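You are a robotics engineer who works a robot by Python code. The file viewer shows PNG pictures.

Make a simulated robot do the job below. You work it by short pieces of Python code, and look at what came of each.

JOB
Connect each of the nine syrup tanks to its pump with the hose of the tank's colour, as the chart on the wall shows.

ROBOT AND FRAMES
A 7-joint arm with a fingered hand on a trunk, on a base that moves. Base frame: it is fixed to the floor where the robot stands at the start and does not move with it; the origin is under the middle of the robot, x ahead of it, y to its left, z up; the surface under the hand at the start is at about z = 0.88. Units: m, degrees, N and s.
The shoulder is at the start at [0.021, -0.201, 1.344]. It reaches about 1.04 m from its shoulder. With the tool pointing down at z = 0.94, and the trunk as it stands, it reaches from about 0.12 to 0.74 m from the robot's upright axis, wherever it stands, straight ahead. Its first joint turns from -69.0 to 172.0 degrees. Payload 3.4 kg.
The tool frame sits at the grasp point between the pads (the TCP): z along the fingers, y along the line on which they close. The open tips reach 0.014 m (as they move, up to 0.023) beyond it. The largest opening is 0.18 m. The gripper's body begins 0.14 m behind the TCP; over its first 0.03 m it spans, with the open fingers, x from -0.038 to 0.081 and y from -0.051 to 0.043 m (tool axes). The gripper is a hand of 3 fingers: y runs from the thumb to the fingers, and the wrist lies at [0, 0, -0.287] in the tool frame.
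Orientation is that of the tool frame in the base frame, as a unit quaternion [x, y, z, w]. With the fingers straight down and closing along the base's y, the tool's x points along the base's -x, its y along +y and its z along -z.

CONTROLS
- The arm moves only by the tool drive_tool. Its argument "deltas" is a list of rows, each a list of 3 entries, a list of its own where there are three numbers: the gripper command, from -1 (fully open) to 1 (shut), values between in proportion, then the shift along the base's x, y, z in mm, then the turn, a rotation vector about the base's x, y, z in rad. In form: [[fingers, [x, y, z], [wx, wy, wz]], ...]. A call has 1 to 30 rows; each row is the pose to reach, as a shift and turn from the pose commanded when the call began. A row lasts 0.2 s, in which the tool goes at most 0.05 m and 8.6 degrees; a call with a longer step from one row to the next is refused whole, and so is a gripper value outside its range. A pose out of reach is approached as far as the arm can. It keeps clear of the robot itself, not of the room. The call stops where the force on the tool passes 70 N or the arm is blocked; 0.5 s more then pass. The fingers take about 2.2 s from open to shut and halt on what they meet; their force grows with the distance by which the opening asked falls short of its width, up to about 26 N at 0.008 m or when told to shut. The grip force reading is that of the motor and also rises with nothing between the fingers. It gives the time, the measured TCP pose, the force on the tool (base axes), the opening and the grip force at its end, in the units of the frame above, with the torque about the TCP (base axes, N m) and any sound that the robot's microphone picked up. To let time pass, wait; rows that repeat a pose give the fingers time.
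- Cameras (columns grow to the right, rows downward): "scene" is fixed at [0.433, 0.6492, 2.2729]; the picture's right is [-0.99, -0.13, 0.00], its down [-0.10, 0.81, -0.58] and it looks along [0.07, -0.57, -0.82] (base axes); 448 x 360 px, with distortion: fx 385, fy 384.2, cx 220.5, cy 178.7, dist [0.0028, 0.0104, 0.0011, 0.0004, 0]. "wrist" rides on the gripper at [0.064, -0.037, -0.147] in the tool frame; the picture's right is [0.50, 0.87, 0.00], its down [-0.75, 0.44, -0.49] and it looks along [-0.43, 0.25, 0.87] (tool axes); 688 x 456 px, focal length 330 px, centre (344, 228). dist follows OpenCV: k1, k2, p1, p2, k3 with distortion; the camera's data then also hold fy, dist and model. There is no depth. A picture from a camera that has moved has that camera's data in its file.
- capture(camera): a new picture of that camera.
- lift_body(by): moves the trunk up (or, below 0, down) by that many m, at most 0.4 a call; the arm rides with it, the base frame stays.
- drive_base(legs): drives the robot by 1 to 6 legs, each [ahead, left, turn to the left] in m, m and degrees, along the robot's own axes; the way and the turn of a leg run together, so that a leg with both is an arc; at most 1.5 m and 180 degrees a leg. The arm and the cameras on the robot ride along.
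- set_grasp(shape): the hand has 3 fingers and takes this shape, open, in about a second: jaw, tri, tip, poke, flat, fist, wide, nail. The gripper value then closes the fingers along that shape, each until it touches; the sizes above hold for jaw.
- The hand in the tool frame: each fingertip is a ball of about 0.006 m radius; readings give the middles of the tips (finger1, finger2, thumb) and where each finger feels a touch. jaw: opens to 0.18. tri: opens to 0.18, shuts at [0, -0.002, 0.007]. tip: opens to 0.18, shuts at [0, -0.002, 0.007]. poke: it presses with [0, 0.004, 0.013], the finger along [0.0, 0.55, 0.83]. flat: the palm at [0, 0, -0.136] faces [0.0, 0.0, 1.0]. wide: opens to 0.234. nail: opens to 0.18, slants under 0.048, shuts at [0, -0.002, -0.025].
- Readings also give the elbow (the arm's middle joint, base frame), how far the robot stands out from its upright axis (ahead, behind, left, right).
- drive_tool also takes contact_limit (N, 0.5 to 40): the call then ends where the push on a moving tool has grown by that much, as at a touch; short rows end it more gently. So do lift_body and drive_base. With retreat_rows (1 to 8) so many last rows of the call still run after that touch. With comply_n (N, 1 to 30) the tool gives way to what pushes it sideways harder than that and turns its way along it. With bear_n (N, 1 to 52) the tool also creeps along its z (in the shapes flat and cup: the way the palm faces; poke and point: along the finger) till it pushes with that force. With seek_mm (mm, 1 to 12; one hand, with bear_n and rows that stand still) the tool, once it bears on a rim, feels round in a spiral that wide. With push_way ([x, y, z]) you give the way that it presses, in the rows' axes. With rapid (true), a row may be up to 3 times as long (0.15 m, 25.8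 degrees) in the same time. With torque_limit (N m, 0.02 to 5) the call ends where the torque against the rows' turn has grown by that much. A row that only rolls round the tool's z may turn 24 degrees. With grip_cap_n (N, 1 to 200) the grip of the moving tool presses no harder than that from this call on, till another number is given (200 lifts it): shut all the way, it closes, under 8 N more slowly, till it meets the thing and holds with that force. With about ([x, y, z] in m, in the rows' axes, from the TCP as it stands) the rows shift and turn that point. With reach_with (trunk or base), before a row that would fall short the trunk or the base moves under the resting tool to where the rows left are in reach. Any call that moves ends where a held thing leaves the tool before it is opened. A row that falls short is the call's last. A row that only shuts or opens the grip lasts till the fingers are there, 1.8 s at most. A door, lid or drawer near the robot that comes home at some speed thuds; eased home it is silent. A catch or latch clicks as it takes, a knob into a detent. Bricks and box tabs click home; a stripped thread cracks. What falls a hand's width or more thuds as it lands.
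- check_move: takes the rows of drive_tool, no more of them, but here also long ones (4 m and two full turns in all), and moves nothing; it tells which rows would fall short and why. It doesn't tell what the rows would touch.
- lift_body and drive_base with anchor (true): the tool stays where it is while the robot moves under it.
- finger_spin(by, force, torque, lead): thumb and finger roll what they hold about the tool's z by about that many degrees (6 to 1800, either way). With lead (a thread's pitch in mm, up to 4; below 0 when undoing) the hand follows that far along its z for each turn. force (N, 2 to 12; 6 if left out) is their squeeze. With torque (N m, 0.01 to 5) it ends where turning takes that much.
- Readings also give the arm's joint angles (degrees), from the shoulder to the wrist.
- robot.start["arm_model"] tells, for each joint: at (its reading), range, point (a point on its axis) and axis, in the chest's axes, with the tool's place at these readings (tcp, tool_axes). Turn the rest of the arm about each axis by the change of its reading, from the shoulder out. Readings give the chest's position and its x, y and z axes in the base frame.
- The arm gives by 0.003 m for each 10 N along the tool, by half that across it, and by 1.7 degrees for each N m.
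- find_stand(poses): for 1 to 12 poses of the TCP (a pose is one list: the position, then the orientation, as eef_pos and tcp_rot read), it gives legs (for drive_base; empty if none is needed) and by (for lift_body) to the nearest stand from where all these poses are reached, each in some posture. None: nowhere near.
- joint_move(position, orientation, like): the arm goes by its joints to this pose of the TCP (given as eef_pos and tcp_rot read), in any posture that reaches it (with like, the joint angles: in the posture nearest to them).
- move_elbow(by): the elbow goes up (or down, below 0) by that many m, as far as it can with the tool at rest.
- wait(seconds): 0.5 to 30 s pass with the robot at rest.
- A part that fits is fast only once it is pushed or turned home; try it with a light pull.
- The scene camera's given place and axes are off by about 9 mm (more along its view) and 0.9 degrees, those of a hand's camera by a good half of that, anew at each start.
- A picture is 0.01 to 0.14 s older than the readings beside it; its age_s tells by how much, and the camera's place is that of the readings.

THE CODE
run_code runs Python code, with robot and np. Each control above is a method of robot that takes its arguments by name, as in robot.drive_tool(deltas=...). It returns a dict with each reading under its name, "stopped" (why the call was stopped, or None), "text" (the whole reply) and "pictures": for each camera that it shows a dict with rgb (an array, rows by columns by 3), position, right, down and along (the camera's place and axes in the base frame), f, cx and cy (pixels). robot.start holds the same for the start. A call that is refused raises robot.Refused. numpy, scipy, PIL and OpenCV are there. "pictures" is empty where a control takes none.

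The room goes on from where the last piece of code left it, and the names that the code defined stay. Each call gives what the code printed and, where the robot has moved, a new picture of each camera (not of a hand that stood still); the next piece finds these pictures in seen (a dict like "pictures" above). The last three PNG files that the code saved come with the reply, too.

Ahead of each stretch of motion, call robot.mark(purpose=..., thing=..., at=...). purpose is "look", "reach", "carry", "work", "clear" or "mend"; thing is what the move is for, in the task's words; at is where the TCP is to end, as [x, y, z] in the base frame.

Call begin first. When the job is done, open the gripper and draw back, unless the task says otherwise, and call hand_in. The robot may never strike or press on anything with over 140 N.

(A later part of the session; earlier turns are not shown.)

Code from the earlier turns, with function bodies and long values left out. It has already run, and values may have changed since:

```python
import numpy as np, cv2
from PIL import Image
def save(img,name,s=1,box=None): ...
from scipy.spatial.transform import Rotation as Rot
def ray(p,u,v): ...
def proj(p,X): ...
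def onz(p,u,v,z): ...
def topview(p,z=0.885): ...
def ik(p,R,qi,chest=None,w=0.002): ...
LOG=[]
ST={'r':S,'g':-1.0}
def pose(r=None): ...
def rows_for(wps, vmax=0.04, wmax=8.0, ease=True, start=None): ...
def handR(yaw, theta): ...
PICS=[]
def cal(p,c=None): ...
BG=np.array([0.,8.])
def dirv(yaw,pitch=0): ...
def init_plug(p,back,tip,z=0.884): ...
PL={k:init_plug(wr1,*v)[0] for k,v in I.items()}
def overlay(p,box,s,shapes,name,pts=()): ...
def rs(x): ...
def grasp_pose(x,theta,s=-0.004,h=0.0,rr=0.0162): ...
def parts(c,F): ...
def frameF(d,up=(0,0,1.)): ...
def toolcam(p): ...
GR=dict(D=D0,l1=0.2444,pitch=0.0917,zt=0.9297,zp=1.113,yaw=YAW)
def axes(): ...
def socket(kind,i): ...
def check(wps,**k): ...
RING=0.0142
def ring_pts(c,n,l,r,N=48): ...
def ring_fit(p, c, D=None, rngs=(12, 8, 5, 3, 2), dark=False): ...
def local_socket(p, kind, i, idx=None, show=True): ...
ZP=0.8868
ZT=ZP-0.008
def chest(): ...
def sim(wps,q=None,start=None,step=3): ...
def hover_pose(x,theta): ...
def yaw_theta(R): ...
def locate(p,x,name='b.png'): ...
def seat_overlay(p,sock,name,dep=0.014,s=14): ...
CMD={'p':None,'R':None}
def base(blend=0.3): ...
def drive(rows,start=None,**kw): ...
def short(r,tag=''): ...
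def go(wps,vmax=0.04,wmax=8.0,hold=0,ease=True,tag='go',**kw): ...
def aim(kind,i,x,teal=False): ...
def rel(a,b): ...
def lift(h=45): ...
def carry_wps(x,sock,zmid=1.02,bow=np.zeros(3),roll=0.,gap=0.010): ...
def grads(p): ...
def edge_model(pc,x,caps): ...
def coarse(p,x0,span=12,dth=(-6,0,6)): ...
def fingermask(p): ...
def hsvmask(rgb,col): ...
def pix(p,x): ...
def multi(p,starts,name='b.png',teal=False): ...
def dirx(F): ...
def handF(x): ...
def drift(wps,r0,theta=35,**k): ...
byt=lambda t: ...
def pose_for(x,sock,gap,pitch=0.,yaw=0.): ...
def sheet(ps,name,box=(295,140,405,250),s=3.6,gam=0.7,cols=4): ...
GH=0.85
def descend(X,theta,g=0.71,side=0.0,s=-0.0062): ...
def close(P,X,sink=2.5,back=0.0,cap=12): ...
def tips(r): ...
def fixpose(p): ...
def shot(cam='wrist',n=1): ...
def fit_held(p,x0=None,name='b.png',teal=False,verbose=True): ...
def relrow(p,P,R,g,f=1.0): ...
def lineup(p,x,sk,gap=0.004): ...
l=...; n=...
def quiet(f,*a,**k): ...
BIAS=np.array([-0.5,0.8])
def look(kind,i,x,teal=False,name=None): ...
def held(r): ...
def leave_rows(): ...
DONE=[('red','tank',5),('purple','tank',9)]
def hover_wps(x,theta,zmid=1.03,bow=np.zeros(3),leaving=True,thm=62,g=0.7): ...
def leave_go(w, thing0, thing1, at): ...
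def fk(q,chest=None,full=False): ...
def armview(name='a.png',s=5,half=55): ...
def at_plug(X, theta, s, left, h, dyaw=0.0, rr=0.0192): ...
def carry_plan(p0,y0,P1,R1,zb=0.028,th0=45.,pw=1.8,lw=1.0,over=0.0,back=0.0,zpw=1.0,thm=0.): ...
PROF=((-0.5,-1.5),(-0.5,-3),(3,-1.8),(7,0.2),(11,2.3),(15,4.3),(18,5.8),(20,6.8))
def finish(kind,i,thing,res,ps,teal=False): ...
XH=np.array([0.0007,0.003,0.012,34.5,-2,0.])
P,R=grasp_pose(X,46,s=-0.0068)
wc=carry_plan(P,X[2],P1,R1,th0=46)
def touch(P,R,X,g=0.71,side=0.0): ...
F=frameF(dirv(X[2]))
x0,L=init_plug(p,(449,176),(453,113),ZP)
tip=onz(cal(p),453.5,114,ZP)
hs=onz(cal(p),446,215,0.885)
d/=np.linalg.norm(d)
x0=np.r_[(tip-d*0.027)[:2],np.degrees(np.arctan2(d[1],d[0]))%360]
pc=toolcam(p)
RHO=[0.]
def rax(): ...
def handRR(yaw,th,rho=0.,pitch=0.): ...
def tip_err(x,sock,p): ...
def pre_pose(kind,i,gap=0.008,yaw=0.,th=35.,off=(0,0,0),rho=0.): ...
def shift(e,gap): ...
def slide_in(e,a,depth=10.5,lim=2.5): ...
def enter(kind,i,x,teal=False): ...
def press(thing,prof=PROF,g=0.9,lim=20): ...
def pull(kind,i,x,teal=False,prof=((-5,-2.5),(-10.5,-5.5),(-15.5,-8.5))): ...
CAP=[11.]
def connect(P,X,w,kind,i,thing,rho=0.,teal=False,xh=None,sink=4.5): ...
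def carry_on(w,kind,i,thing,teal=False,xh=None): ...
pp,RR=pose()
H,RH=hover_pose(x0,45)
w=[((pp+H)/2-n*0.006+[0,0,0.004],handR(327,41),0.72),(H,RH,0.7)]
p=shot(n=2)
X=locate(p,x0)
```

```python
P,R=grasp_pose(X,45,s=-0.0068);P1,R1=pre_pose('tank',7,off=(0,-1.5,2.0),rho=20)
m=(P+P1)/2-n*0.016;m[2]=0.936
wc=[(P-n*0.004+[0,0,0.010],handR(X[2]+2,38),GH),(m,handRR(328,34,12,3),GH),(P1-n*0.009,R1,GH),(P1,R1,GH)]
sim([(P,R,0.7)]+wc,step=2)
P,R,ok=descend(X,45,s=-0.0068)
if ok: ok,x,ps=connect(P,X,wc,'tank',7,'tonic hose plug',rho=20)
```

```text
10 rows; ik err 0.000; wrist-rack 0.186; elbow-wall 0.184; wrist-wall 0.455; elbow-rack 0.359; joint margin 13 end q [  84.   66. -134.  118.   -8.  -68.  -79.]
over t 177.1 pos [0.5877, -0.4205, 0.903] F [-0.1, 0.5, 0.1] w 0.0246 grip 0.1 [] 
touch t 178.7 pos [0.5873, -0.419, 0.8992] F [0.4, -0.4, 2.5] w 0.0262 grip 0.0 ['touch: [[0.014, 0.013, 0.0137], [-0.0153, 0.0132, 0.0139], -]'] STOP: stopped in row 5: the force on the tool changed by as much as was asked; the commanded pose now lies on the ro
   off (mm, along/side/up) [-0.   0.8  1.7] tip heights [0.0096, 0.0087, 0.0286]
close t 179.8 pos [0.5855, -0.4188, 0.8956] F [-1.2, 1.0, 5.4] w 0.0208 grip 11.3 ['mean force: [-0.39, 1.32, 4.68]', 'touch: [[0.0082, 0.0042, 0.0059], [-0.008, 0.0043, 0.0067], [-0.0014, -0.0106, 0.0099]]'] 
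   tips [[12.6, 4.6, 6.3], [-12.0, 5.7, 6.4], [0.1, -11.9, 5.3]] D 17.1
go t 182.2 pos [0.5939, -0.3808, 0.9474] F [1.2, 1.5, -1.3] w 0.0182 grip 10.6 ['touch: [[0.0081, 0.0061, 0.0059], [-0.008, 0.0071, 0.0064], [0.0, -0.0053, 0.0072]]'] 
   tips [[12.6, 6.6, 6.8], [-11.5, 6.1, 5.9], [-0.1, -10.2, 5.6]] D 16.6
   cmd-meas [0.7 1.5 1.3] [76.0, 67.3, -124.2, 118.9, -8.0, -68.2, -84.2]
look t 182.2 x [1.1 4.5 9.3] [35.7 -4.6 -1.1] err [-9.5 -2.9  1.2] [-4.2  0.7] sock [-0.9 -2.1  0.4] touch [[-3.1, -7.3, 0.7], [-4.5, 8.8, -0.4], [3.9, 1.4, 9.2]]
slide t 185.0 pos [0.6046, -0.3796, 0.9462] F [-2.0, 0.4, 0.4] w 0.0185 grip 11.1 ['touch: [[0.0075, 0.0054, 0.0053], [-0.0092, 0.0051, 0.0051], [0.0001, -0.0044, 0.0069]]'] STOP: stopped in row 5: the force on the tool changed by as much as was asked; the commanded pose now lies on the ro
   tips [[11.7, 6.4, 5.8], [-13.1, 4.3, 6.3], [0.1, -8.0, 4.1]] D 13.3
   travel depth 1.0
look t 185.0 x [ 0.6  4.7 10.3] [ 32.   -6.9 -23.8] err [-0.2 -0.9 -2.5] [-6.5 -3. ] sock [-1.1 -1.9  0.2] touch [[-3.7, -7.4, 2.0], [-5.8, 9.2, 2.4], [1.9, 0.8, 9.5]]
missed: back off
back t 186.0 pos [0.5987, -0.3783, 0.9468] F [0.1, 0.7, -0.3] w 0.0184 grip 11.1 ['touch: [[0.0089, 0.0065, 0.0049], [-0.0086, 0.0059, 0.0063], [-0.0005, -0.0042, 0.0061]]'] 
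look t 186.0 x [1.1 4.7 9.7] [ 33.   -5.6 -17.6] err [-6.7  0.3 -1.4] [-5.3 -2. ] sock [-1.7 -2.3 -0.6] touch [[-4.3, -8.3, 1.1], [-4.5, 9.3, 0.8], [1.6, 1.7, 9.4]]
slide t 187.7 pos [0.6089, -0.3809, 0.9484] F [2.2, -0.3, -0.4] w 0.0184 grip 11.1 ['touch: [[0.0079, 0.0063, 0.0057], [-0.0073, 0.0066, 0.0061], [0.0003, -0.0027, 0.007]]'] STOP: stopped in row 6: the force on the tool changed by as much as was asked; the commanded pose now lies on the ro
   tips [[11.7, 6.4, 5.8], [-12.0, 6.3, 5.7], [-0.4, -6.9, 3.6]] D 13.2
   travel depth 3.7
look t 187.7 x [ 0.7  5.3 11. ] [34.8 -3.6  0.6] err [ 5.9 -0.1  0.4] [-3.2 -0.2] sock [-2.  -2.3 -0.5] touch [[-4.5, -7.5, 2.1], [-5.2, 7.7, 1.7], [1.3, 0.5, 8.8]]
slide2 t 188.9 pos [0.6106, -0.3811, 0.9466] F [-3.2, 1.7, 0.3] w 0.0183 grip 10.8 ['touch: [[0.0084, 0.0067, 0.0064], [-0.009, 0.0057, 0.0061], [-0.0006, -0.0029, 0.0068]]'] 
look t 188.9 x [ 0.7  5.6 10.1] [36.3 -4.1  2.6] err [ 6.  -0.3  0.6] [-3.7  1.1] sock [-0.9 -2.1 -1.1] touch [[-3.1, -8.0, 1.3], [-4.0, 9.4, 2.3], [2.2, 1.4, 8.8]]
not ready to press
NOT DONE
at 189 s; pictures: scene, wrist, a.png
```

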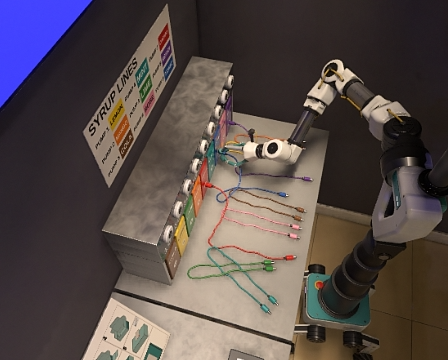

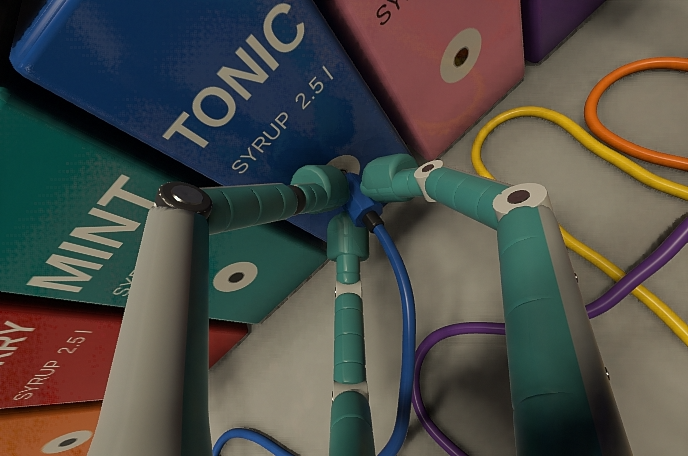

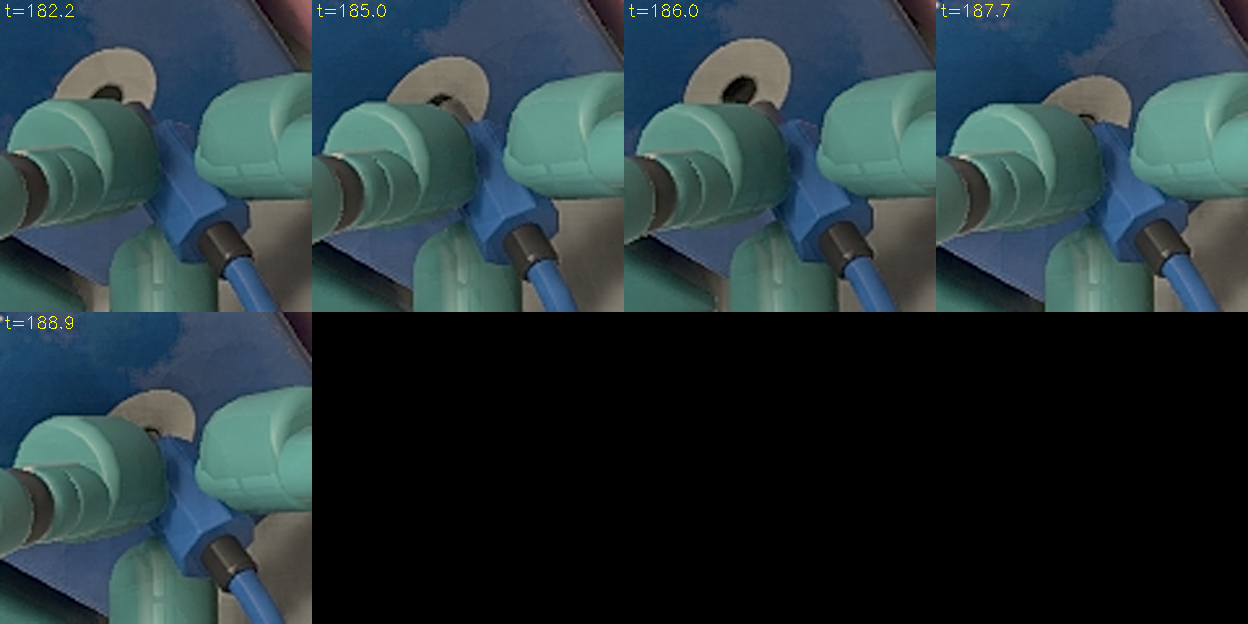

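```python
def finish(kind,i,thing,res,ps,teal=False):
    sk,x,e,a=res
    if not(e[0]>4.5 and abs(a[0])<7 and abs(a[1]-1.5)<6 and held(ST['r'])): print('not ready to press');return False,x
    r=press(thing,PROF)
    if 'snap' not in r['text']:
        p,sk,x,e,a=look(kind,i,x,teal);ps.append(p);print('NO SNAP');return False,x
    p,sk,x,e=pull(kind,i,x,teal);ps.append(p)
    return e[0]>10.5,x
p,sk,x,e,a=look('tank',7,x);ps=[p]
PROF=((-1.5,-1.8),(-1.5,-3.3),(2,-2.1),(6,-0.1),(10,2.0),(14,4.0),(17,5.5),(19,6.5))
ok,x=finish('tank',7,'tonic hose plug',(sk,x,e,a),ps);print(ok)
pS=shot('scene',3);tv=topview(pS);save(tv,'a.png',1.25,box=(350,230,1450,830))
```

```text
look t 188.9 x [ 0.7  5.6 10.2] [36.1 -4.2  2.8] err [ 6.  -0.3  0.5] [-3.8  0.9] sock [-0.9 -2.1 -1.1] touch [[-3.1, -8.0, 1.3], [-4.0, 9.4, 2.3], [2.2, 1.4, 8.9]]
press t 191.1 pos [0.6223, -0.3811, 0.9519] F [-14.8, 0.8, 0.8] w 0.0181 grip 25.6 ['touch: [[0.0094, 0.0083, 0.0061], [-0.008, 0.007, 0.0056], [0.0001, 0.0006, 0.0051]]', 'heard: snap'] 
   tips [[11.9, 9.3, 6.7], [-11.5, 7.4, 5.9], [-0.5, -1.1, 1.9]] D 9.4
pull t 191.9 pos [0.6238, -0.3799, 0.9555] F [-6.1, 1.8, 4.4] w 0.0092 grip 4.8 ['touch: [[0.0046, -0.0014, 0.0058], -, -]'] STOP: stopped in row 2: the held thing left the tool; the commanded pose is now the measured one
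look t 191.9 x [-0.9 15.9 30.2] [45.3  4.4 -3.3] err [29.3  6.  -8.4] [5.  9.9] sock [-0.5 -0.8  0.4] touch [[-5.4, -5.1, 29.5], None, None]
   pull -6.3 N, depth 29.3
True
at 192 s; pictures: scene, wrist, a.png
```

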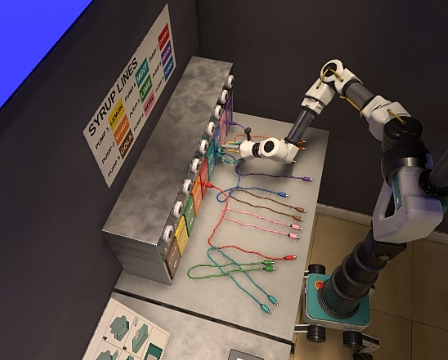

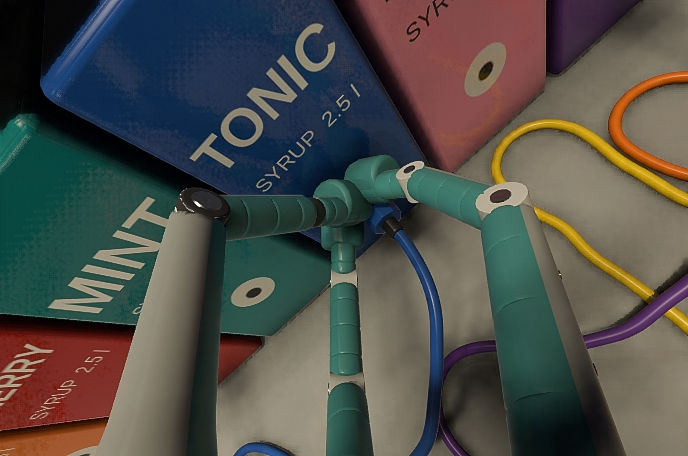

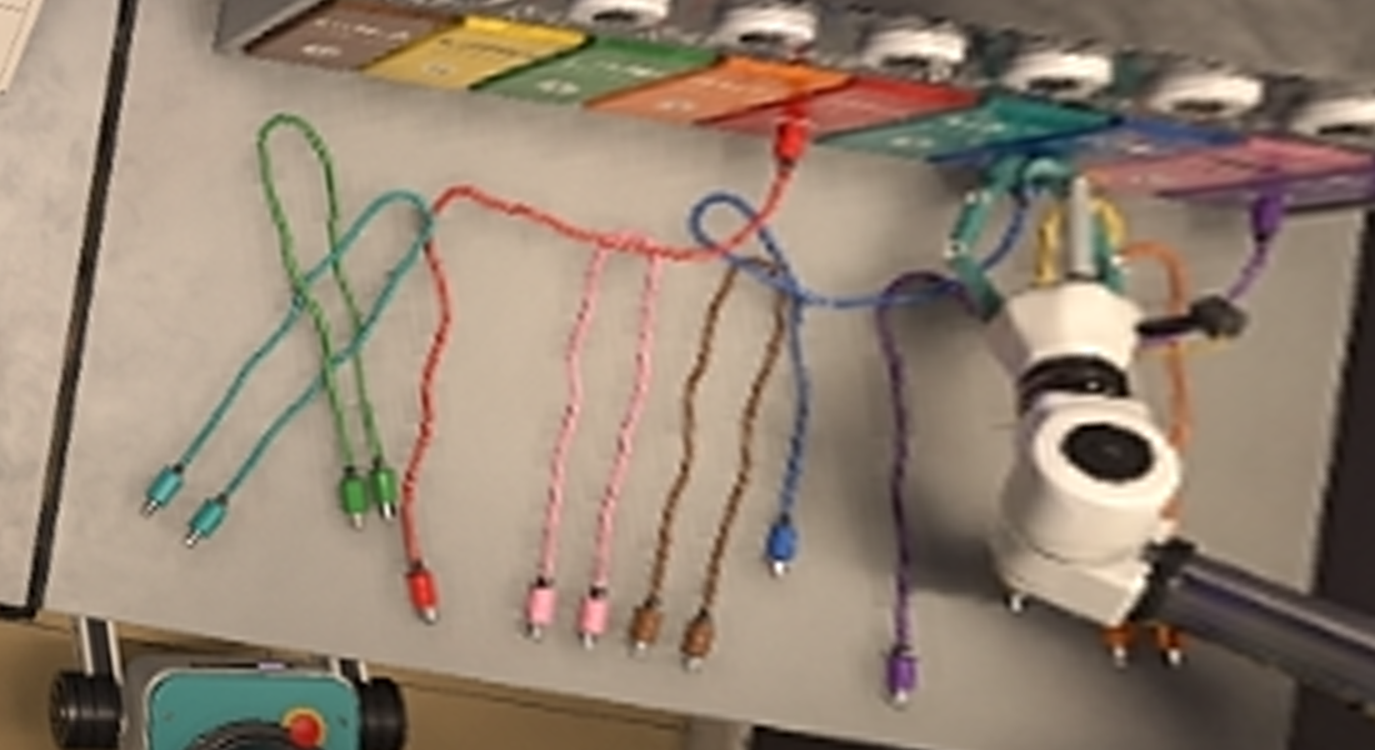

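```python
DONE.append(('blue','tank',7));BIAS=np.array([-0.2,1.5])
PROF=((-1.0,-2.0),(-1.0,-3.8),(2.5,-3.0),(6.5,-1.4),(10.5,0.3),(14.5,2.0),(17.5,3.3),(19.5,4.2))
def rot_wps(p1,Ra,H,Rb,ya,yb,zmid,g,thm=56,bow=np.zeros(3),rho0=0.,tha=35.,thb=45.,N=4):
    out=[]
    for t in np.arange(1,N+1)/(N+1):
        s=np.sin(np.pi*t);p=(1-t)*p1+t*H+bow*s;zb=p[2];p[2]=zb+(max(zmid,zb)-zb)*s**0.7;th=(1-t)*tha+t*thb
        out.append((p,handRR((1-t)*ya+t*yb,th+(max(thm,th)-th)*s,rho0*max(0,1-t*1.8)),g))
    return out+[(H,Rb,g)]
def next_wps(x,theta,zmid=1.02,bow=np.zeros(3),thm=54,start=None):
    n,l,u=rax();p,R=pose();p1=p-n*0.032+u*0.028 if start is None else start;H,RH=hover_pose(x,theta)
    return [(p1,R,0.69)]+rot_wps(p1,R,H,RH,360+GR['yaw'],x[2],max(zmid,p1[2]-0.08),0.7,thm,bow,RHO[0],35.,theta)
def let_go(thing,rows=None):
    n,l,u=rax();robot.mark(purpose='clear',thing=thing,at=(pose()[0]-n*0.032+u*0.028).tolist())
    rows=rows or [(0.72,3,1.5),(0.70,1,3),(0.69,-10,10),(0.69,-32,28)]
    r=drive([[g,(n*f+u*h).tolist(),[0,0,0]] for g,f,h in rows],grip_cap_n=CAP[0]);short(r,'let go');return shot()
def seat(p1,kind,i,teal=False,name='c.png'):
    sk=quiet(local_socket,p1,kind,i);seat_overlay(p1,sk,name,dep=0.0125,s=6)
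def go_next(w,thing,x,theta=45):
    robot.mark(purpose='reach',thing=thing,at=grasp_pose(x,theta)[0].tolist())
    r=go(w[1:]);print(r['joint angles'],r['elbow']);p=shot(n=2);return p,locate(p,x)
xp=np.array(PL['pinkA'],float);w=next_wps(xp,45);sim(w);check(w)
```

```text
27 rows; ik err 0.000; wrist-rack 0.141; elbow-wall 0.195; wrist-wall 0.513; elbow-rack 0.271; joint margin 0 end q [ 78.  39. -99. 108. 121. -85.  77.]
27 would fall short: row 26 (row 26: joint 3, 4, 6 at its end (1 is at the shoulder); short by 0.013 m and 191.0 degrees; another posture of the arm reaches the last pose; with reach_with the robot looks for a place from which the rows are in reach)
fingertips at the last pose, as now bent (base frame): [[0.312, -0.077, 0.933], [0.309, -0.091, 0.932], [0.319, -0.086, 0.933]]
at 192 s; pictures: scene, wrist
```

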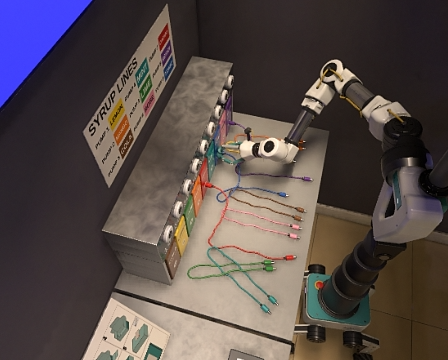

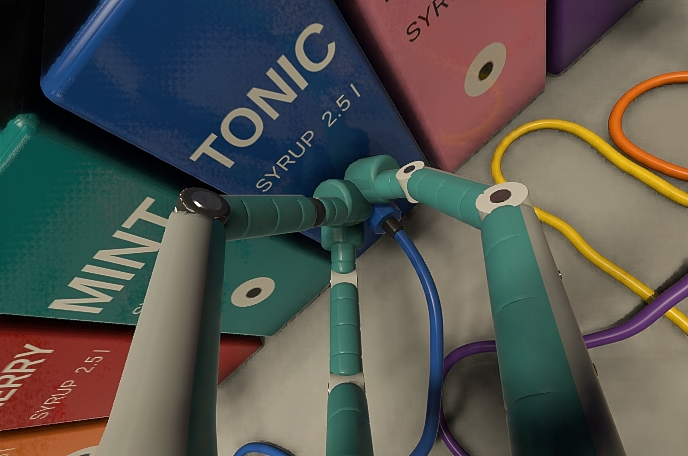

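```python
_rows_for0=rows_for if rows_for.__name__=='rows_for' and '_rows_for0' not in globals() else _rows_for0
def rows_for(wps,vmax=0.04,wmax=8.0,ease=True,start=None):
    rows=_rows_for0(wps,vmax,wmax,ease,start);prev=np.zeros(3)
    for r_ in rows:
        v=np.array(r_[2]);a_=np.linalg.norm(v)
        if a_>1.0:
            v2=v*(1-2*np.pi/a_)
            if np.linalg.norm(v2-prev)<np.linalg.norm(v-prev): v=v2
        r_[2]=v.tolist();prev=v
    return rows
def check(wps,**k):
    rows=rows_for(wps,**k)
    if len(rows)>30: rows=[rows[int(round(i))] for i in np.linspace(0,len(rows)-1,30)]
    r=robot.check_move(deltas=rows);t=r['text'].split('\n')[0];print(len(rows),t);return 'every row is in reach' in t
if check(w):
    p1=let_go('tonic hose plug',[(0.9,-6,1),(0.8,-16,8),(0.7,-32,26)]);seat(p1,'tank',7)
    p,X=go_next(w,'rose hose plug',xp)
```

```text
27 every row is in reach
let go t 193.5 pos [0.5973, -0.369, 0.9791] F [0.2, 0.3, 0.5] w 0.027 grip 0.0 [] 
go t 199.1 pos [0.3123, -0.0827, 0.9357] F [-1.2, -0.2, -0.1] w 0.027 grip 0.0 [] 
[91.2, 34.9, -115.7, 108.1, 129.7, -74.9, 71.3] [0.3542, -0.3968, 1.3319]
plug [  0.2783  -0.0917 171.1264] moved [-3.4  1.8  4.5] rms 0.35 frac 0.88
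at 199 s; pictures: scene, wrist, c.png, b.png
```

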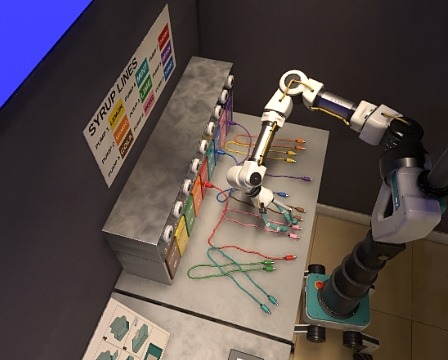

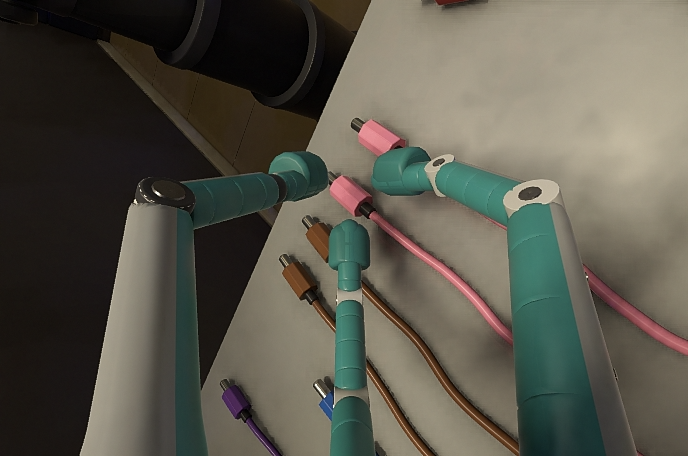

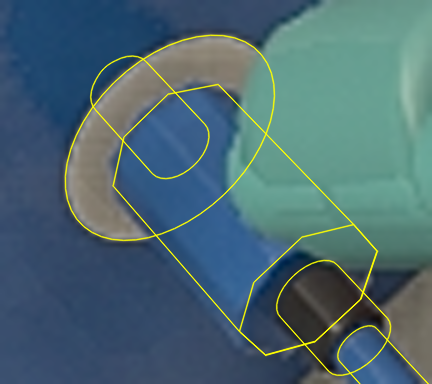

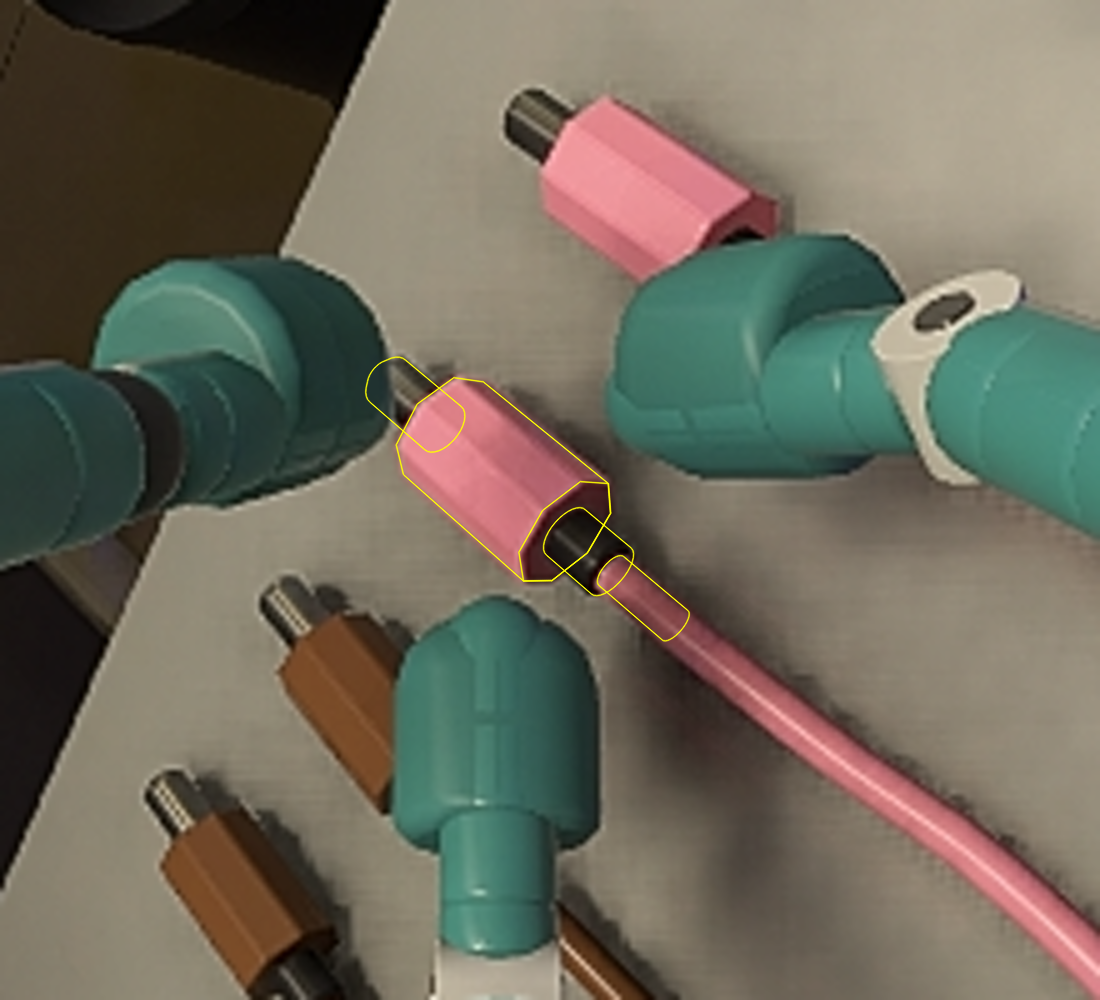

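```python
def plug_from(p,tip,back,zb=ZP):
    t=onz(cal(p),*tip,ZP);b=onz(cal(p),*back,zb);d=t-b;d[2]=0;d/=np.linalg.norm(d);return np.r_[(t-d*0.027)[:2],np.degrees(np.arctan2(d[1],d[0]))%360]
def room(X,nbs,theta=45,side=0.,dyaw=0.,rr=0.019,s=-6.8):
    P,R=at_plug(X,theta,s,side,8.3,dyaw,rr);out=[]
    for nb in nbs:
        F=frameF(dirv(nb[2]));c=np.r_[nb[:2],ZP];best=1
        for sx in (1,-1):
            t=np.linspace(0,0.044,23)[:,None];rad=np.array([0.866*sx,0.5,0]);Q=P+((rad*rr+[0,0,0.007])+t*(rad*0.63+[0,0,-0.777]))@R.T
            q=(Q-c)@F;rho=np.hypot(q[:,1],q[:,2])
            for a,b,r_ in ((-0.013,0.013,0.0084),(-0.022,-0.013,0.004),(-0.06,-0.022,0.0025),(0.013,0.027,0.004)):
                best=min(best,np.hypot(np.maximum(np.maximum(a-q[:,0],q[:,0]-b),0),np.maximum(rho-r_,0)).min()-0.0066)
        out.append(round(best*1000,1))
    return out
nbs=[plug_from(p,(354,121.6),(398,146.4)),plug_from(p,(304.4,218),(363,284),0.885)]
for nb in nbs: print(nb,rel(X,nb))
print(room(X,nbs),room(X,nbs,side=1),room(X,nbs,dyaw=-3))
def carry_plan(p0,y0,P1,R1,rho=0.,zb=0.02,th0=45.,th1=35.,pw=1.8,lw=1.0,over=0.0,back=0.0,zpw=1.0,pit=8.,ys=1.08,y1=None,th_s=39.,rs=0.35):
    n,l=axes();y1=360+GR['yaw'] if y1 is None else y1;up=np.array([0,0,1.])
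    S0=p0+up*0.012+dirv(y0)*0.008;E=P1-n*0.016;w=[(S0,handR(y0+2*np.sign(y1-y0),th_s),GH)];d=E-S0
    for t in (0.2,0.4,0.6,0.8):
        sm=(t**lw)**2*(3-2*t**lw);b=np.sin(np.pi*t)
        q=S0+n*((d@n)*t**pw-back*b)+l*((d@l)*(0.35*t+0.65*sm)+over*np.sin(np.pi*t**2.5))+up*(d[2]*np.sin(np.pi/2*t**zpw)+zb*b)
        w.append((q,handRR(y0+(y1-y0)*min(1,t*ys),th_s+(th1-th_s)*min(1,t*2.5),rho*np.clip((t-rs)/(0.9-rs),0,1),pit*b),GH))
    return w+[(E,R1,GH),(P1,R1,GH)]
P,R=grasp_pose(X,45,s=-0.0068);P1,R1=pre_pose('tank',8,off=(0,-1.2,2.0),rho=20)
wc=carry_plan(P,X[2],P1,R1,rho=20,lw=0.8,over=-0.05,pw=1.5,ys=1.0,zb=0.012);print(np.array([np.r_[a[0],yaw_theta(a[1])] for a in wc]));sim([(P,R,0.7)]+wc,step=2);check([(P,R,0.7)]+wc)
```

```text
[  0.2861  -0.0481 174.7985] [ -1.  -44.2   0. ]
[  0.2719  -0.132  166.8766] [ 0.1 40.9  0. ]
[np.float64(6.4), np.float64(4.2)] [np.float64(7.2), np.float64(3.3)] [np.float64(7.6), np.float64(3.0)]
[[  0.2763  -0.0914   0.9095 173.1264  39.    ]
 [  0.2974  -0.1612   0.9287 207.381   32.2977]
 [  0.3392  -0.2654   0.944  242.4613  27.3731]
 [  0.3963  -0.3779   0.9527 274.056   26.9317]
 [  0.4703  -0.4633   0.9539 305.5211  28.7728]
 [  0.5668  -0.4662   0.9487 338.9315  32.6146]
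 [  0.5827  -0.4683   0.9487 338.9315  32.6146]]
26 rows; ik err 0.000; wrist-rack 0.164; elbow-wall 0.151; wrist-wall 0.365; elbow-rack 0.253; joint margin 0 end q [  96.   75. -147.  114.  -13.  -54.  -77.]
26 every row is in reach
at 199 s; pictures: scene, wrist
```

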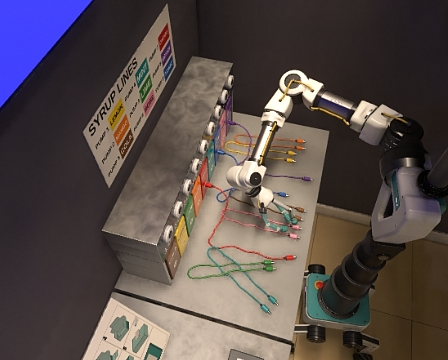

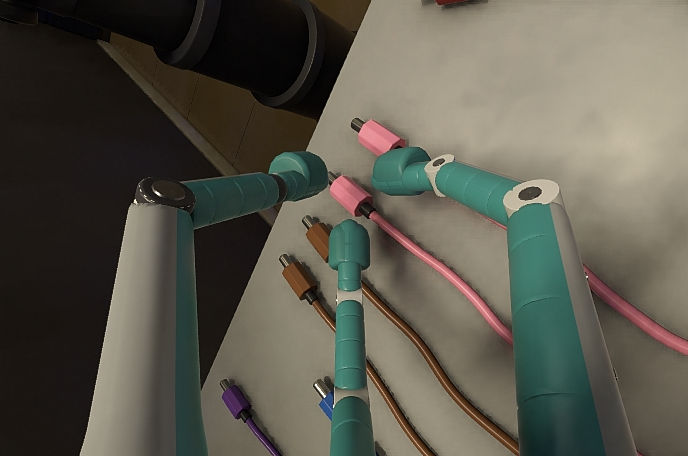

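```python
def start_wps(P,X,th=39,sgn=1,lat=None):
    d=dirv(X[2]);lt=frameF(d)[:,1]*sgn*0.008 if lat is None else lat
    return [(P+d*0.005+[0,0,0.012],handR(X[2]+1*sgn,th+2),GH),(P+d*0.008+lt+[0,0,0.034],handR(X[2]+9*sgn,th-2),GH)]
A3=lambda *a:np.array(a,float)
wc=start_wps(P,X)+[(A3(0.298,-0.17,0.953),handRR(208,35,0,5),GH),(A3(0.345,-0.30,0.962),handRR(245,35,0,9),GH),(A3(0.41,-0.43,0.96),handRR(278,35,6,9),GH),(A3(0.485,-0.503,0.953),handRR(315,35,15,5),GH),(P1-n*0.018+l*-0.003,handRR(350,35,20,0),GH),(P1,R1,GH)]
sim([(P,R,0.7)]+wc,step=2)
if check([(P,R,0.7)]+wc):
    P,R,ok=descend(X,45,s=-0.0068,side=-0.5)
    if ok: ok,x,ps=connect(P,X,wc,'tank',8,'rose hose plug',rho=20)
```

```text
26 rows; ik err 0.000; wrist-rack 0.161; elbow-wall 0.151; wrist-wall 0.365; elbow-rack 0.255; joint margin 0 end q [  96.   75. -147.  114.  -13.  -54.  -77.]
26 every row is in reach
over t 200.5 pos [0.2862, -0.0933, 0.9015] F [1.0, 0.7, -0.5] w 0.0258 grip 0.1 [] 
touch t 201.9 pos [0.2865, -0.0927, 0.8989] F [-0.5, -0.4, 2.3] w 0.0263 grip 0.0 ['touch: [[0.014, 0.0117, 0.015], [-0.0156, 0.013, 0.0136], -]'] STOP: stopped in row 4: the force on the tool changed by as much as was asked; the commanded pose now lies on the ro
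   off (mm, along/side/up) [-2.3 -0.2  1.4] tip heights [0.0094, 0.009, 0.0294]
close t 202.9 pos [0.2867, -0.0933, 0.895] F [-0.2, -0.1, 4.3] w 0.0209 grip 10.9 ['mean force: [0.76, -1.1, 3.81]', 'touch: [[0.0074, 0.0053, 0.0053], [-0.0091, 0.0043, 0.0059], [-0.0003, -0.0112, 0.0087]]'] 
   tips [[11.1, 4.9, 6.6], [-13.4, 5.6, 5.4], [0.5, -11.6, 4.8]] D 16.9
go t 208.6 pos [0.5829, -0.4685, 0.9482] F [0.9, 0.1, 0.3] w 0.019 grip 11.1 ['touch: [[0.0072, 0.005, 0.0054], [-0.0102, 0.0063, 0.006], [0.0003, -0.0056, 0.0081]]'] 
   tips [[10.5, 6.4, 5.5], [-12.7, 6.0, 6.5], [-0.7, -9.1, 5.0]] D 15.3
   cmd-meas [-0.2  0.2  0.5] [81.4, 77.2, -129.7, 115.0, -12.1, -55.3, -83.5]
look t 208.6 x [-0.4  2.6 13.3] [35.4 -3.3  4.2] err [-5.9  0.5  0.1] [-3.3  0.1] sock [-1.  -2.1 -0. ] touch [[-7.4, -8.0, 2.7], [-8.7, 9.4, 1.3], [0.5, -0.6, 9.8]]
slide t 210.2 pos [0.5937, -0.4705, 0.9501] F [-0.1, 0.7, 0.4] w 0.0171 grip 11.2 ['touch: [[0.0072, 0.0061, 0.0058], [-0.0101, 0.0074, 0.0055], [0.0001, -0.0052, 0.0085]]'] STOP: stopped in row 5: the force on the tool changed by as much as was asked; the commanded pose now lies on the ro
   tips [[10.5, 6.4, 5.5], [-13.0, 6.7, 6.8], [-0.4, -9.7, 6.2]] D 16.2
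   travel depth 5.1
look t 210.2 x [-0.3  3.8 14.2] [34.1 -3.  -4.9] err [ 4.8 -1.2 -0.4] [-2.8 -1.3] sock [-1.6 -1.4  0. ] touch [[-7.9, -7.9, 2.8], [-9.8, 9.3, 1.9], [0.3, -0.4, 10.7]]
slide2 t 211.5 pos [0.5945, -0.4713, 0.948] F [1.8, 0.2, -0.3] w 0.0193 grip 11.4 ['touch: [[0.0071, 0.0061, 0.006], [-0.0109, 0.0062, 0.0061], [0.0003, -0.006, 0.0074]]'] STOP: stopped in row 3: the force on the tool changed by as much as was asked; the commanded pose now lies on the ro
look t 211.5 x [-0.3  2.7 13.4] [38.3 -2.4  2.4] err [ 6.7 -1.   1.1] [-2.2  2.9] sock [-0.3 -2.4  0.1] touch [[-7.5, -7.8, 1.9], [-8.3, 10.2, 1.8], [0.8, -0.6, 10.5]]
press t 213.5 pos [0.6051, -0.472, 0.949] F [-15.1, 1.6, 2.5] w 0.018 grip 26.2 ['touch: [[0.0072, 0.007, 0.0053], [-0.0091, 0.0061, 0.0051], [-0.0006, -0.0006, 0.0052]]', 'heard: snap'] 
   tips [[9.5, 7.0, 5.4], [-12.1, 7.0, 5.0], [0.3, -3.8, 3.1]] D 10.8
pull t 214.9 pos [0.6003, -0.4723, 0.9475] F [4.3, -0.4, 4.8] w 0.0176 grip 25.9 ['touch: [[0.0068, 0.005, 0.0052], [-0.0093, 0.0052, 0.0043], [0.0002, -0.0031, 0.0067]]'] 
look t 214.9 x [-1.6  1.2 14.5] [46.6  0.4 23. ] err [14.9  2.   5.5] [ 0.6 11.9] sock [ 0.6 -2.5  0.4] touch [[-9.2, -8.3, 4.1], [-9.9, 7.8, 4.6], [-2.3, -1.8, 8.6]]
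   pull 4.3 N, depth 14.9
OK
at 215 s; pictures: scene, wrist, a.png
```

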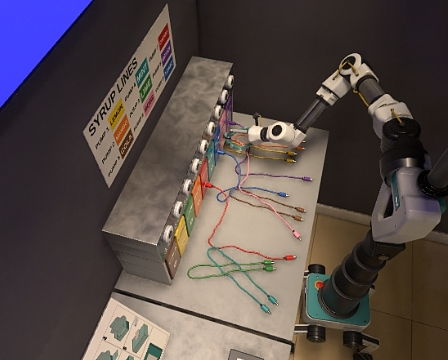

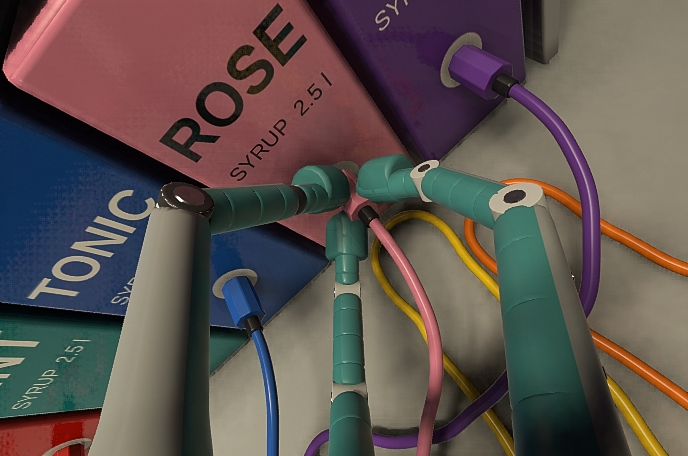

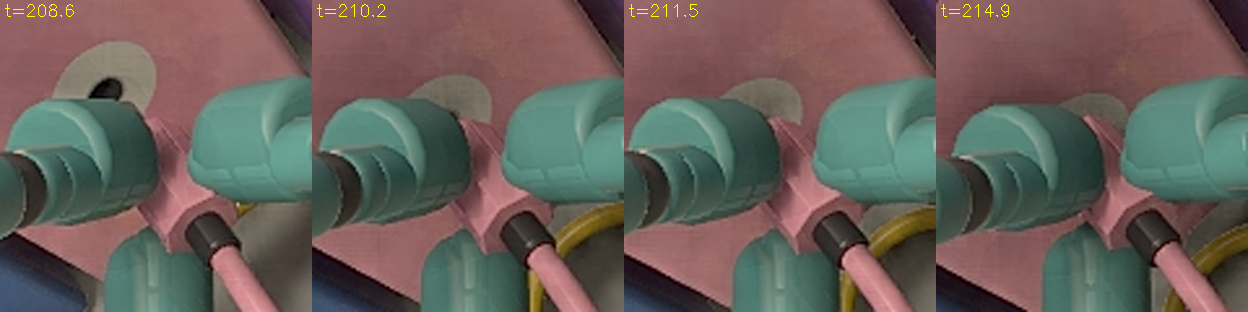

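```python
DONE.append(('pink','tank',8))
def top(name='a.png'):
    pS=shot('scene',3);tv=topview(pS);save(tv,name,1.25,box=(350,230,1450,830));return pS
def tv2xy(u,v): return np.array([0.95-(v/1.25+230)/1000,0.7-(u/1.25+350)/1000])
pS=top();print(tv2xy(541,605),PL['pinkB'],tv2xy(353,495),PL['greenB'],tv2xy(1122,632),PL['orangeB'],tv2xy(812,518),'blueA was 0.3585,-0.2615',tv2xy(595,615),'pinkA was 0.2783,-0.0917')
```

```text
[ 0.236  -0.0828] [  0.2858  -0.0518 171.2587] [0.324  0.0676] [  0.3682   0.0968 191.3535] [ 0.2144 -0.5476] [  0.2743  -0.5032 178.585 ] [ 0.3056 -0.2996] blueA was 0.3585,-0.2615 [ 0.228 -0.126] pinkA was 0.2783,-0.0917
at 215 s; pictures: a.png
```

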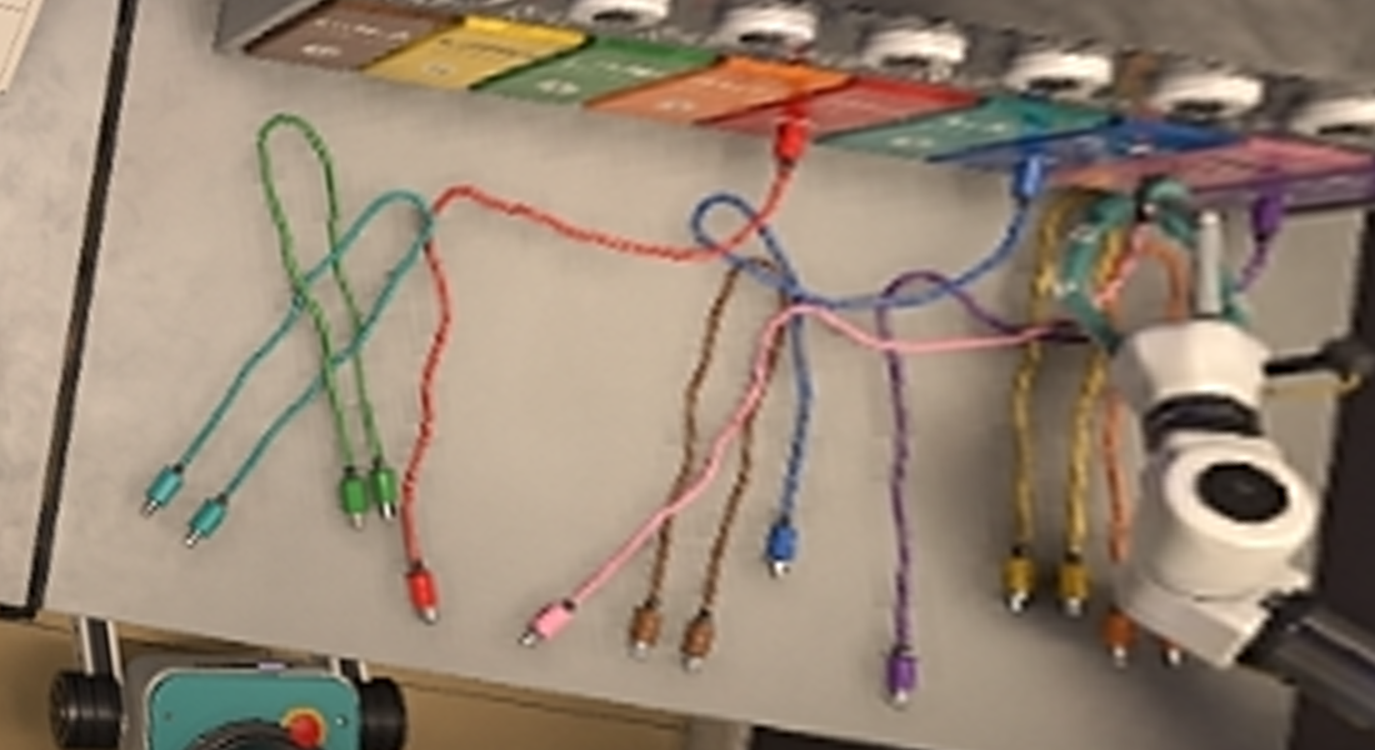

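```python
def s2w(u,v):
    a=tv2xy(u,v);return a+[0.047-0.026*a[1],0.031-0.024*a[1]]
cands=[]
for j,q in enumerate(PICS):
    if q.get('cam')!='wrist' or 'pos' not in q: continue
    pc=cal(q)
    for i in range(1,10):
        c=socket('pump',i);dep=(c-pc['position'])@pc['along']
        if dep>0.03:
            u=proj(pc,c)[0]
            if 15<u[0]<673 and 15<u[1]<441: cands.append((round(float(dep),3),j,i,u.round().astype(int).tolist()))
cands.sort();print(cands[:14],BG)
ims=[]
for dep,j,i,u in cands[:40]:
    q=PICS[j];o=ring_fit(q,socket('pump',i))
    if o is None or o['ok'].sum()<25 : continue
    print(j,i,dep,int(o['ok'].sum()),round(o['rms'],2),((o['c']-socket('pump',i))*1000).round(1))
    if len(ims)<3:
        im=np.pad(q['rgb'],((70,70),(70,70),(0,0)))[u[1]:u[1]+140,u[0]:u[0]+140];ims.append(cv2.resize((255*(im/255.)**0.7).astype(np.uint8),None,fx=3,fy=3,interpolation=cv2.INTER_CUBIC))
if ims: Image.fromarray(np.hstack(ims)).save('a.png')
```

```text
[] [0. 8.]
at 215 s; pictures: none, as the robot has not moved
```

```python
allp=[]
for k,v in list(globals().items()):
    if isinstance(v,dict) and 'rgb' in v and 'position' in v and v['rgb'].shape[1]==688: allp.append((k,v))
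allp+=[('PICS%d'%j,q) for j,q in enumerate(PICS[:8]) if q['rgb'].shape[1]==688]+[('start',robot.start['pictures']['wrist'])]
for j,r_ in enumerate(LOG):
    if r_.get('pictures') and 'wrist' in r_['pictures']: allp.append(('LOG%d'%j,r_['pictures']['wrist']))
cands=[]
for k,q in allp:
    pc=cal(q)
    for i in range(1,10):
        c=socket('pump',i);dep=(c-pc['position'])@pc['along']
        if dep>0.03:
            u=proj(pc,c)[0]
            if 5<u[0]<683 and 5<u[1]<451: cands.append((round(float(dep),3),k,i,u.round().astype(int).tolist()))
cands.sort();print(cands[:20])
if cands:
    k=cands[0][1];q=dict(allp)[k];qq=dict(q);qq['rgb']=(255*(q['rgb']/255.)**0.6).astype(np.uint8)
    us=np.array([c[3] for c in cands if c[1]==k]);box=(max(us[:,0].min()-60,0),max(us[:,1].min()-60,0),min(us[:,0].max()+60,688),min(us[:,1].max()+60,456))
    overlay(qq,box,min(5,1100/(box[2]-box[0]),800/(box[3]-box[1])),[],'a.png',pts=[socket('pump',c[2]) for c in cands if c[1]==k])
```

```text
[(0.384, 'start', 7, [27, 127]), (0.384, 'wr0', 7, [27, 127]), (0.411, 'start', 6, [105, 172]), (0.411, 'wr0', 6, [105, 172]), (0.439, 'start', 5, [173, 212]), (0.439, 'wr0', 5, [173, 212]), (0.466, 'start', 4, [234, 247]), (0.466, 'wr0', 4, [234, 247]), (0.493, 'start', 3, [287, 278]), (0.493, 'wr0', 3, [287, 278]), (0.52, 'start', 2, [335, 306]), (0.52, 'wr0', 2, [335, 306]), (0.547, 'start', 1, [379, 331]), (0.547, 'wr0', 1, [379, 331])]
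at 215 s; pictures: a.png
```

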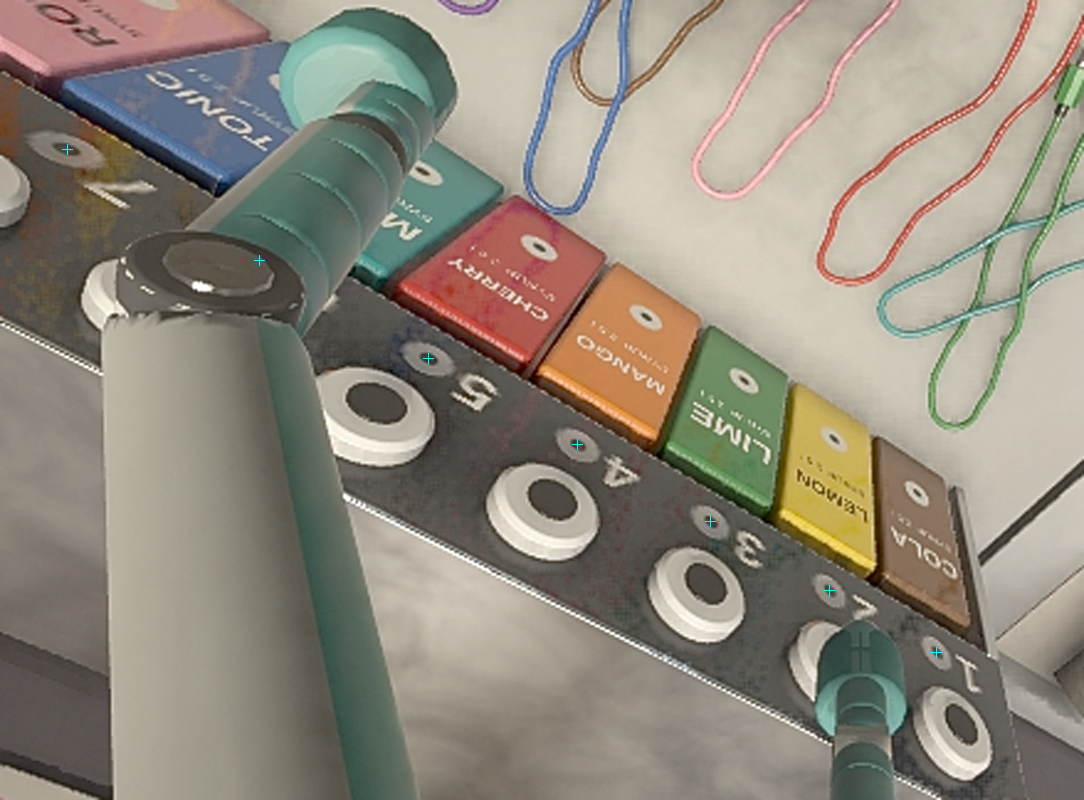

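```python
n,l,u=rax();pp,RR=pose();PL_,RL_=pre_pose('pump',9,gap=0.032,rho=55)
p1_=pp-n*0.032+u*0.028
w=[(p1_,RR,0.69),((p1_+PL_)/2-n*0.025,handRR(352.4,35,38),0.69),(PL_,RL_,0.69)];print(PL_,yaw_theta(RL_));sim(w,step=1);check(w)
for rho in (45,55,70):
    for i in (1,3,5,7,9):
        P_,R_=pre_pose('pump',i,gap=0.0,rho=rho);q_,e_=ik(P_,R_,np.array([80,50,-120,110,-10,-60,-100.]),chest());print(rho,i,q_.round(0),round(e_,4))
```

```text
[ 0.5477 -0.5493  1.1224] (np.float64(322.5617895470082), np.float64(19.207479725344147))
7 rows; ik err 0.000; wrist-rack 0.275; elbow-wall 0.120; wrist-wall 0.359; elbow-rack 0.490; joint margin 14 end q [  84.   89. -117.  128.   -7.  -74. -129.]
7 every row is in reach
45 1 [  80.  -19. -103.   65.   27. -111. -116.] 0.0
45 3 [  90.    8. -112.  105.   35. -115. -101.] 0.0
45 5 [  87.   36. -111.  124.   20. -112. -108.] 0.0
45 7 [  90.   64. -118.  131.    8.  -94. -116.] 0.0
45 9 [  87.   89. -114.  124.    1.  -66. -126.] 0.0
55 1 [  77.  -23. -104.   57.   22. -112. -125.] 0.0086
55 3 [  95.    3. -120.  101.   42. -115. -102.] 0.0
55 5 [  92.   30. -121.  122.   24. -115. -108.] 0.0
55 7 [  89.   60. -121.  129.    5. -100. -120.] 0.0
55 9 [  86.   86. -117.  123.   -5.  -73. -129.] 0.0
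70 1 [  72.  -23. -105.   55.   11. -112. -139.] 0.0958
70 3 [  47.   -3.  -72.   81.  -37. -115. -167.] 0.0
70 5 [ 103.   19. -138.  119.   35. -115. -103.] 0.0
70 7 [  88.   55. -126.  125.   -0. -108. -127.] 0.0
70 9 [  85.   81. -122.  120.  -14.  -81. -134.] 0.0
at 215 s; pictures: scene, wrist
```

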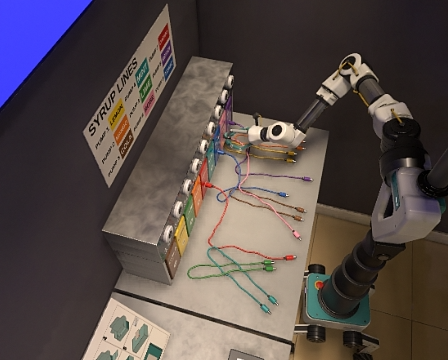

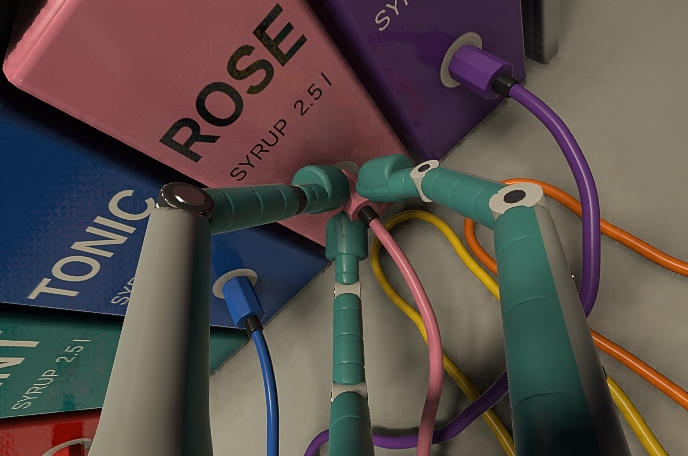

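```python
p1=let_go('rose hose plug');seat(p1,'tank',8)
robot.mark(purpose='look',thing='pump 9 socket',at=PL_.tolist())
r=go(w[1:]);print(r['joint angles'],r['elbow'],((CMD['p']-pose()[0])*1000).round(1))
pl=shot(n=3)
for k_,j in [('pump',7),('pump',8),('pump',9),('tank',7),('tank',8),('tank',9),('tank',6)]:
    o=ring_fit(pl,socket(k_,j));print(k_,j,None if o is None else (int(o['ok'].sum()),round(o['rms'],2),((o['c']-socket(k_,j))@np.stack([n,l,[0,0,1]],1)*1000).round(1)))
qq=dict(pl);qq['rgb']=(255*(pl['rgb']/255.)**0.7).astype(np.uint8)
overlay(qq,(60,20,520,300),2.6,[ring_pts(socket('pump',j),n,l,RING) for j in (7,8,9)],'a.png')
```

```text
let go t 216.3 pos [0.5671, -0.4611, 0.9706] F [0.6, 0.0, 0.1] w 0.0275 grip 0.1 [] 
go t 218.1 pos [0.547, -0.5511, 1.1207] F [-0.2, 0.0, 0.7] w 0.027 grip 0.1 [] 
[80.7, 89.8, -113.0, 129.2, -7.6, -75.1, -128.8] [0.0531, -0.5877, 1.318] [0.7 1.8 1.7]
pump 7 None
pump 8 (23, 0.48, array([-0. , -1.2, -1. ]))
pump 9 (26, 0.62, array([-0. , -1. , -0.6]))
tank 7 None
tank 8 (36, 0.09, array([ 0. , -1.1, -0.7]))
tank 9 (36, 0.13, array([ 0. , -1.4, -0.6]))
tank 6 (32, 0.14, array([-0. , -0. , -1.2]))
at 218 s; pictures: scene, wrist, c.png, a.png
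```

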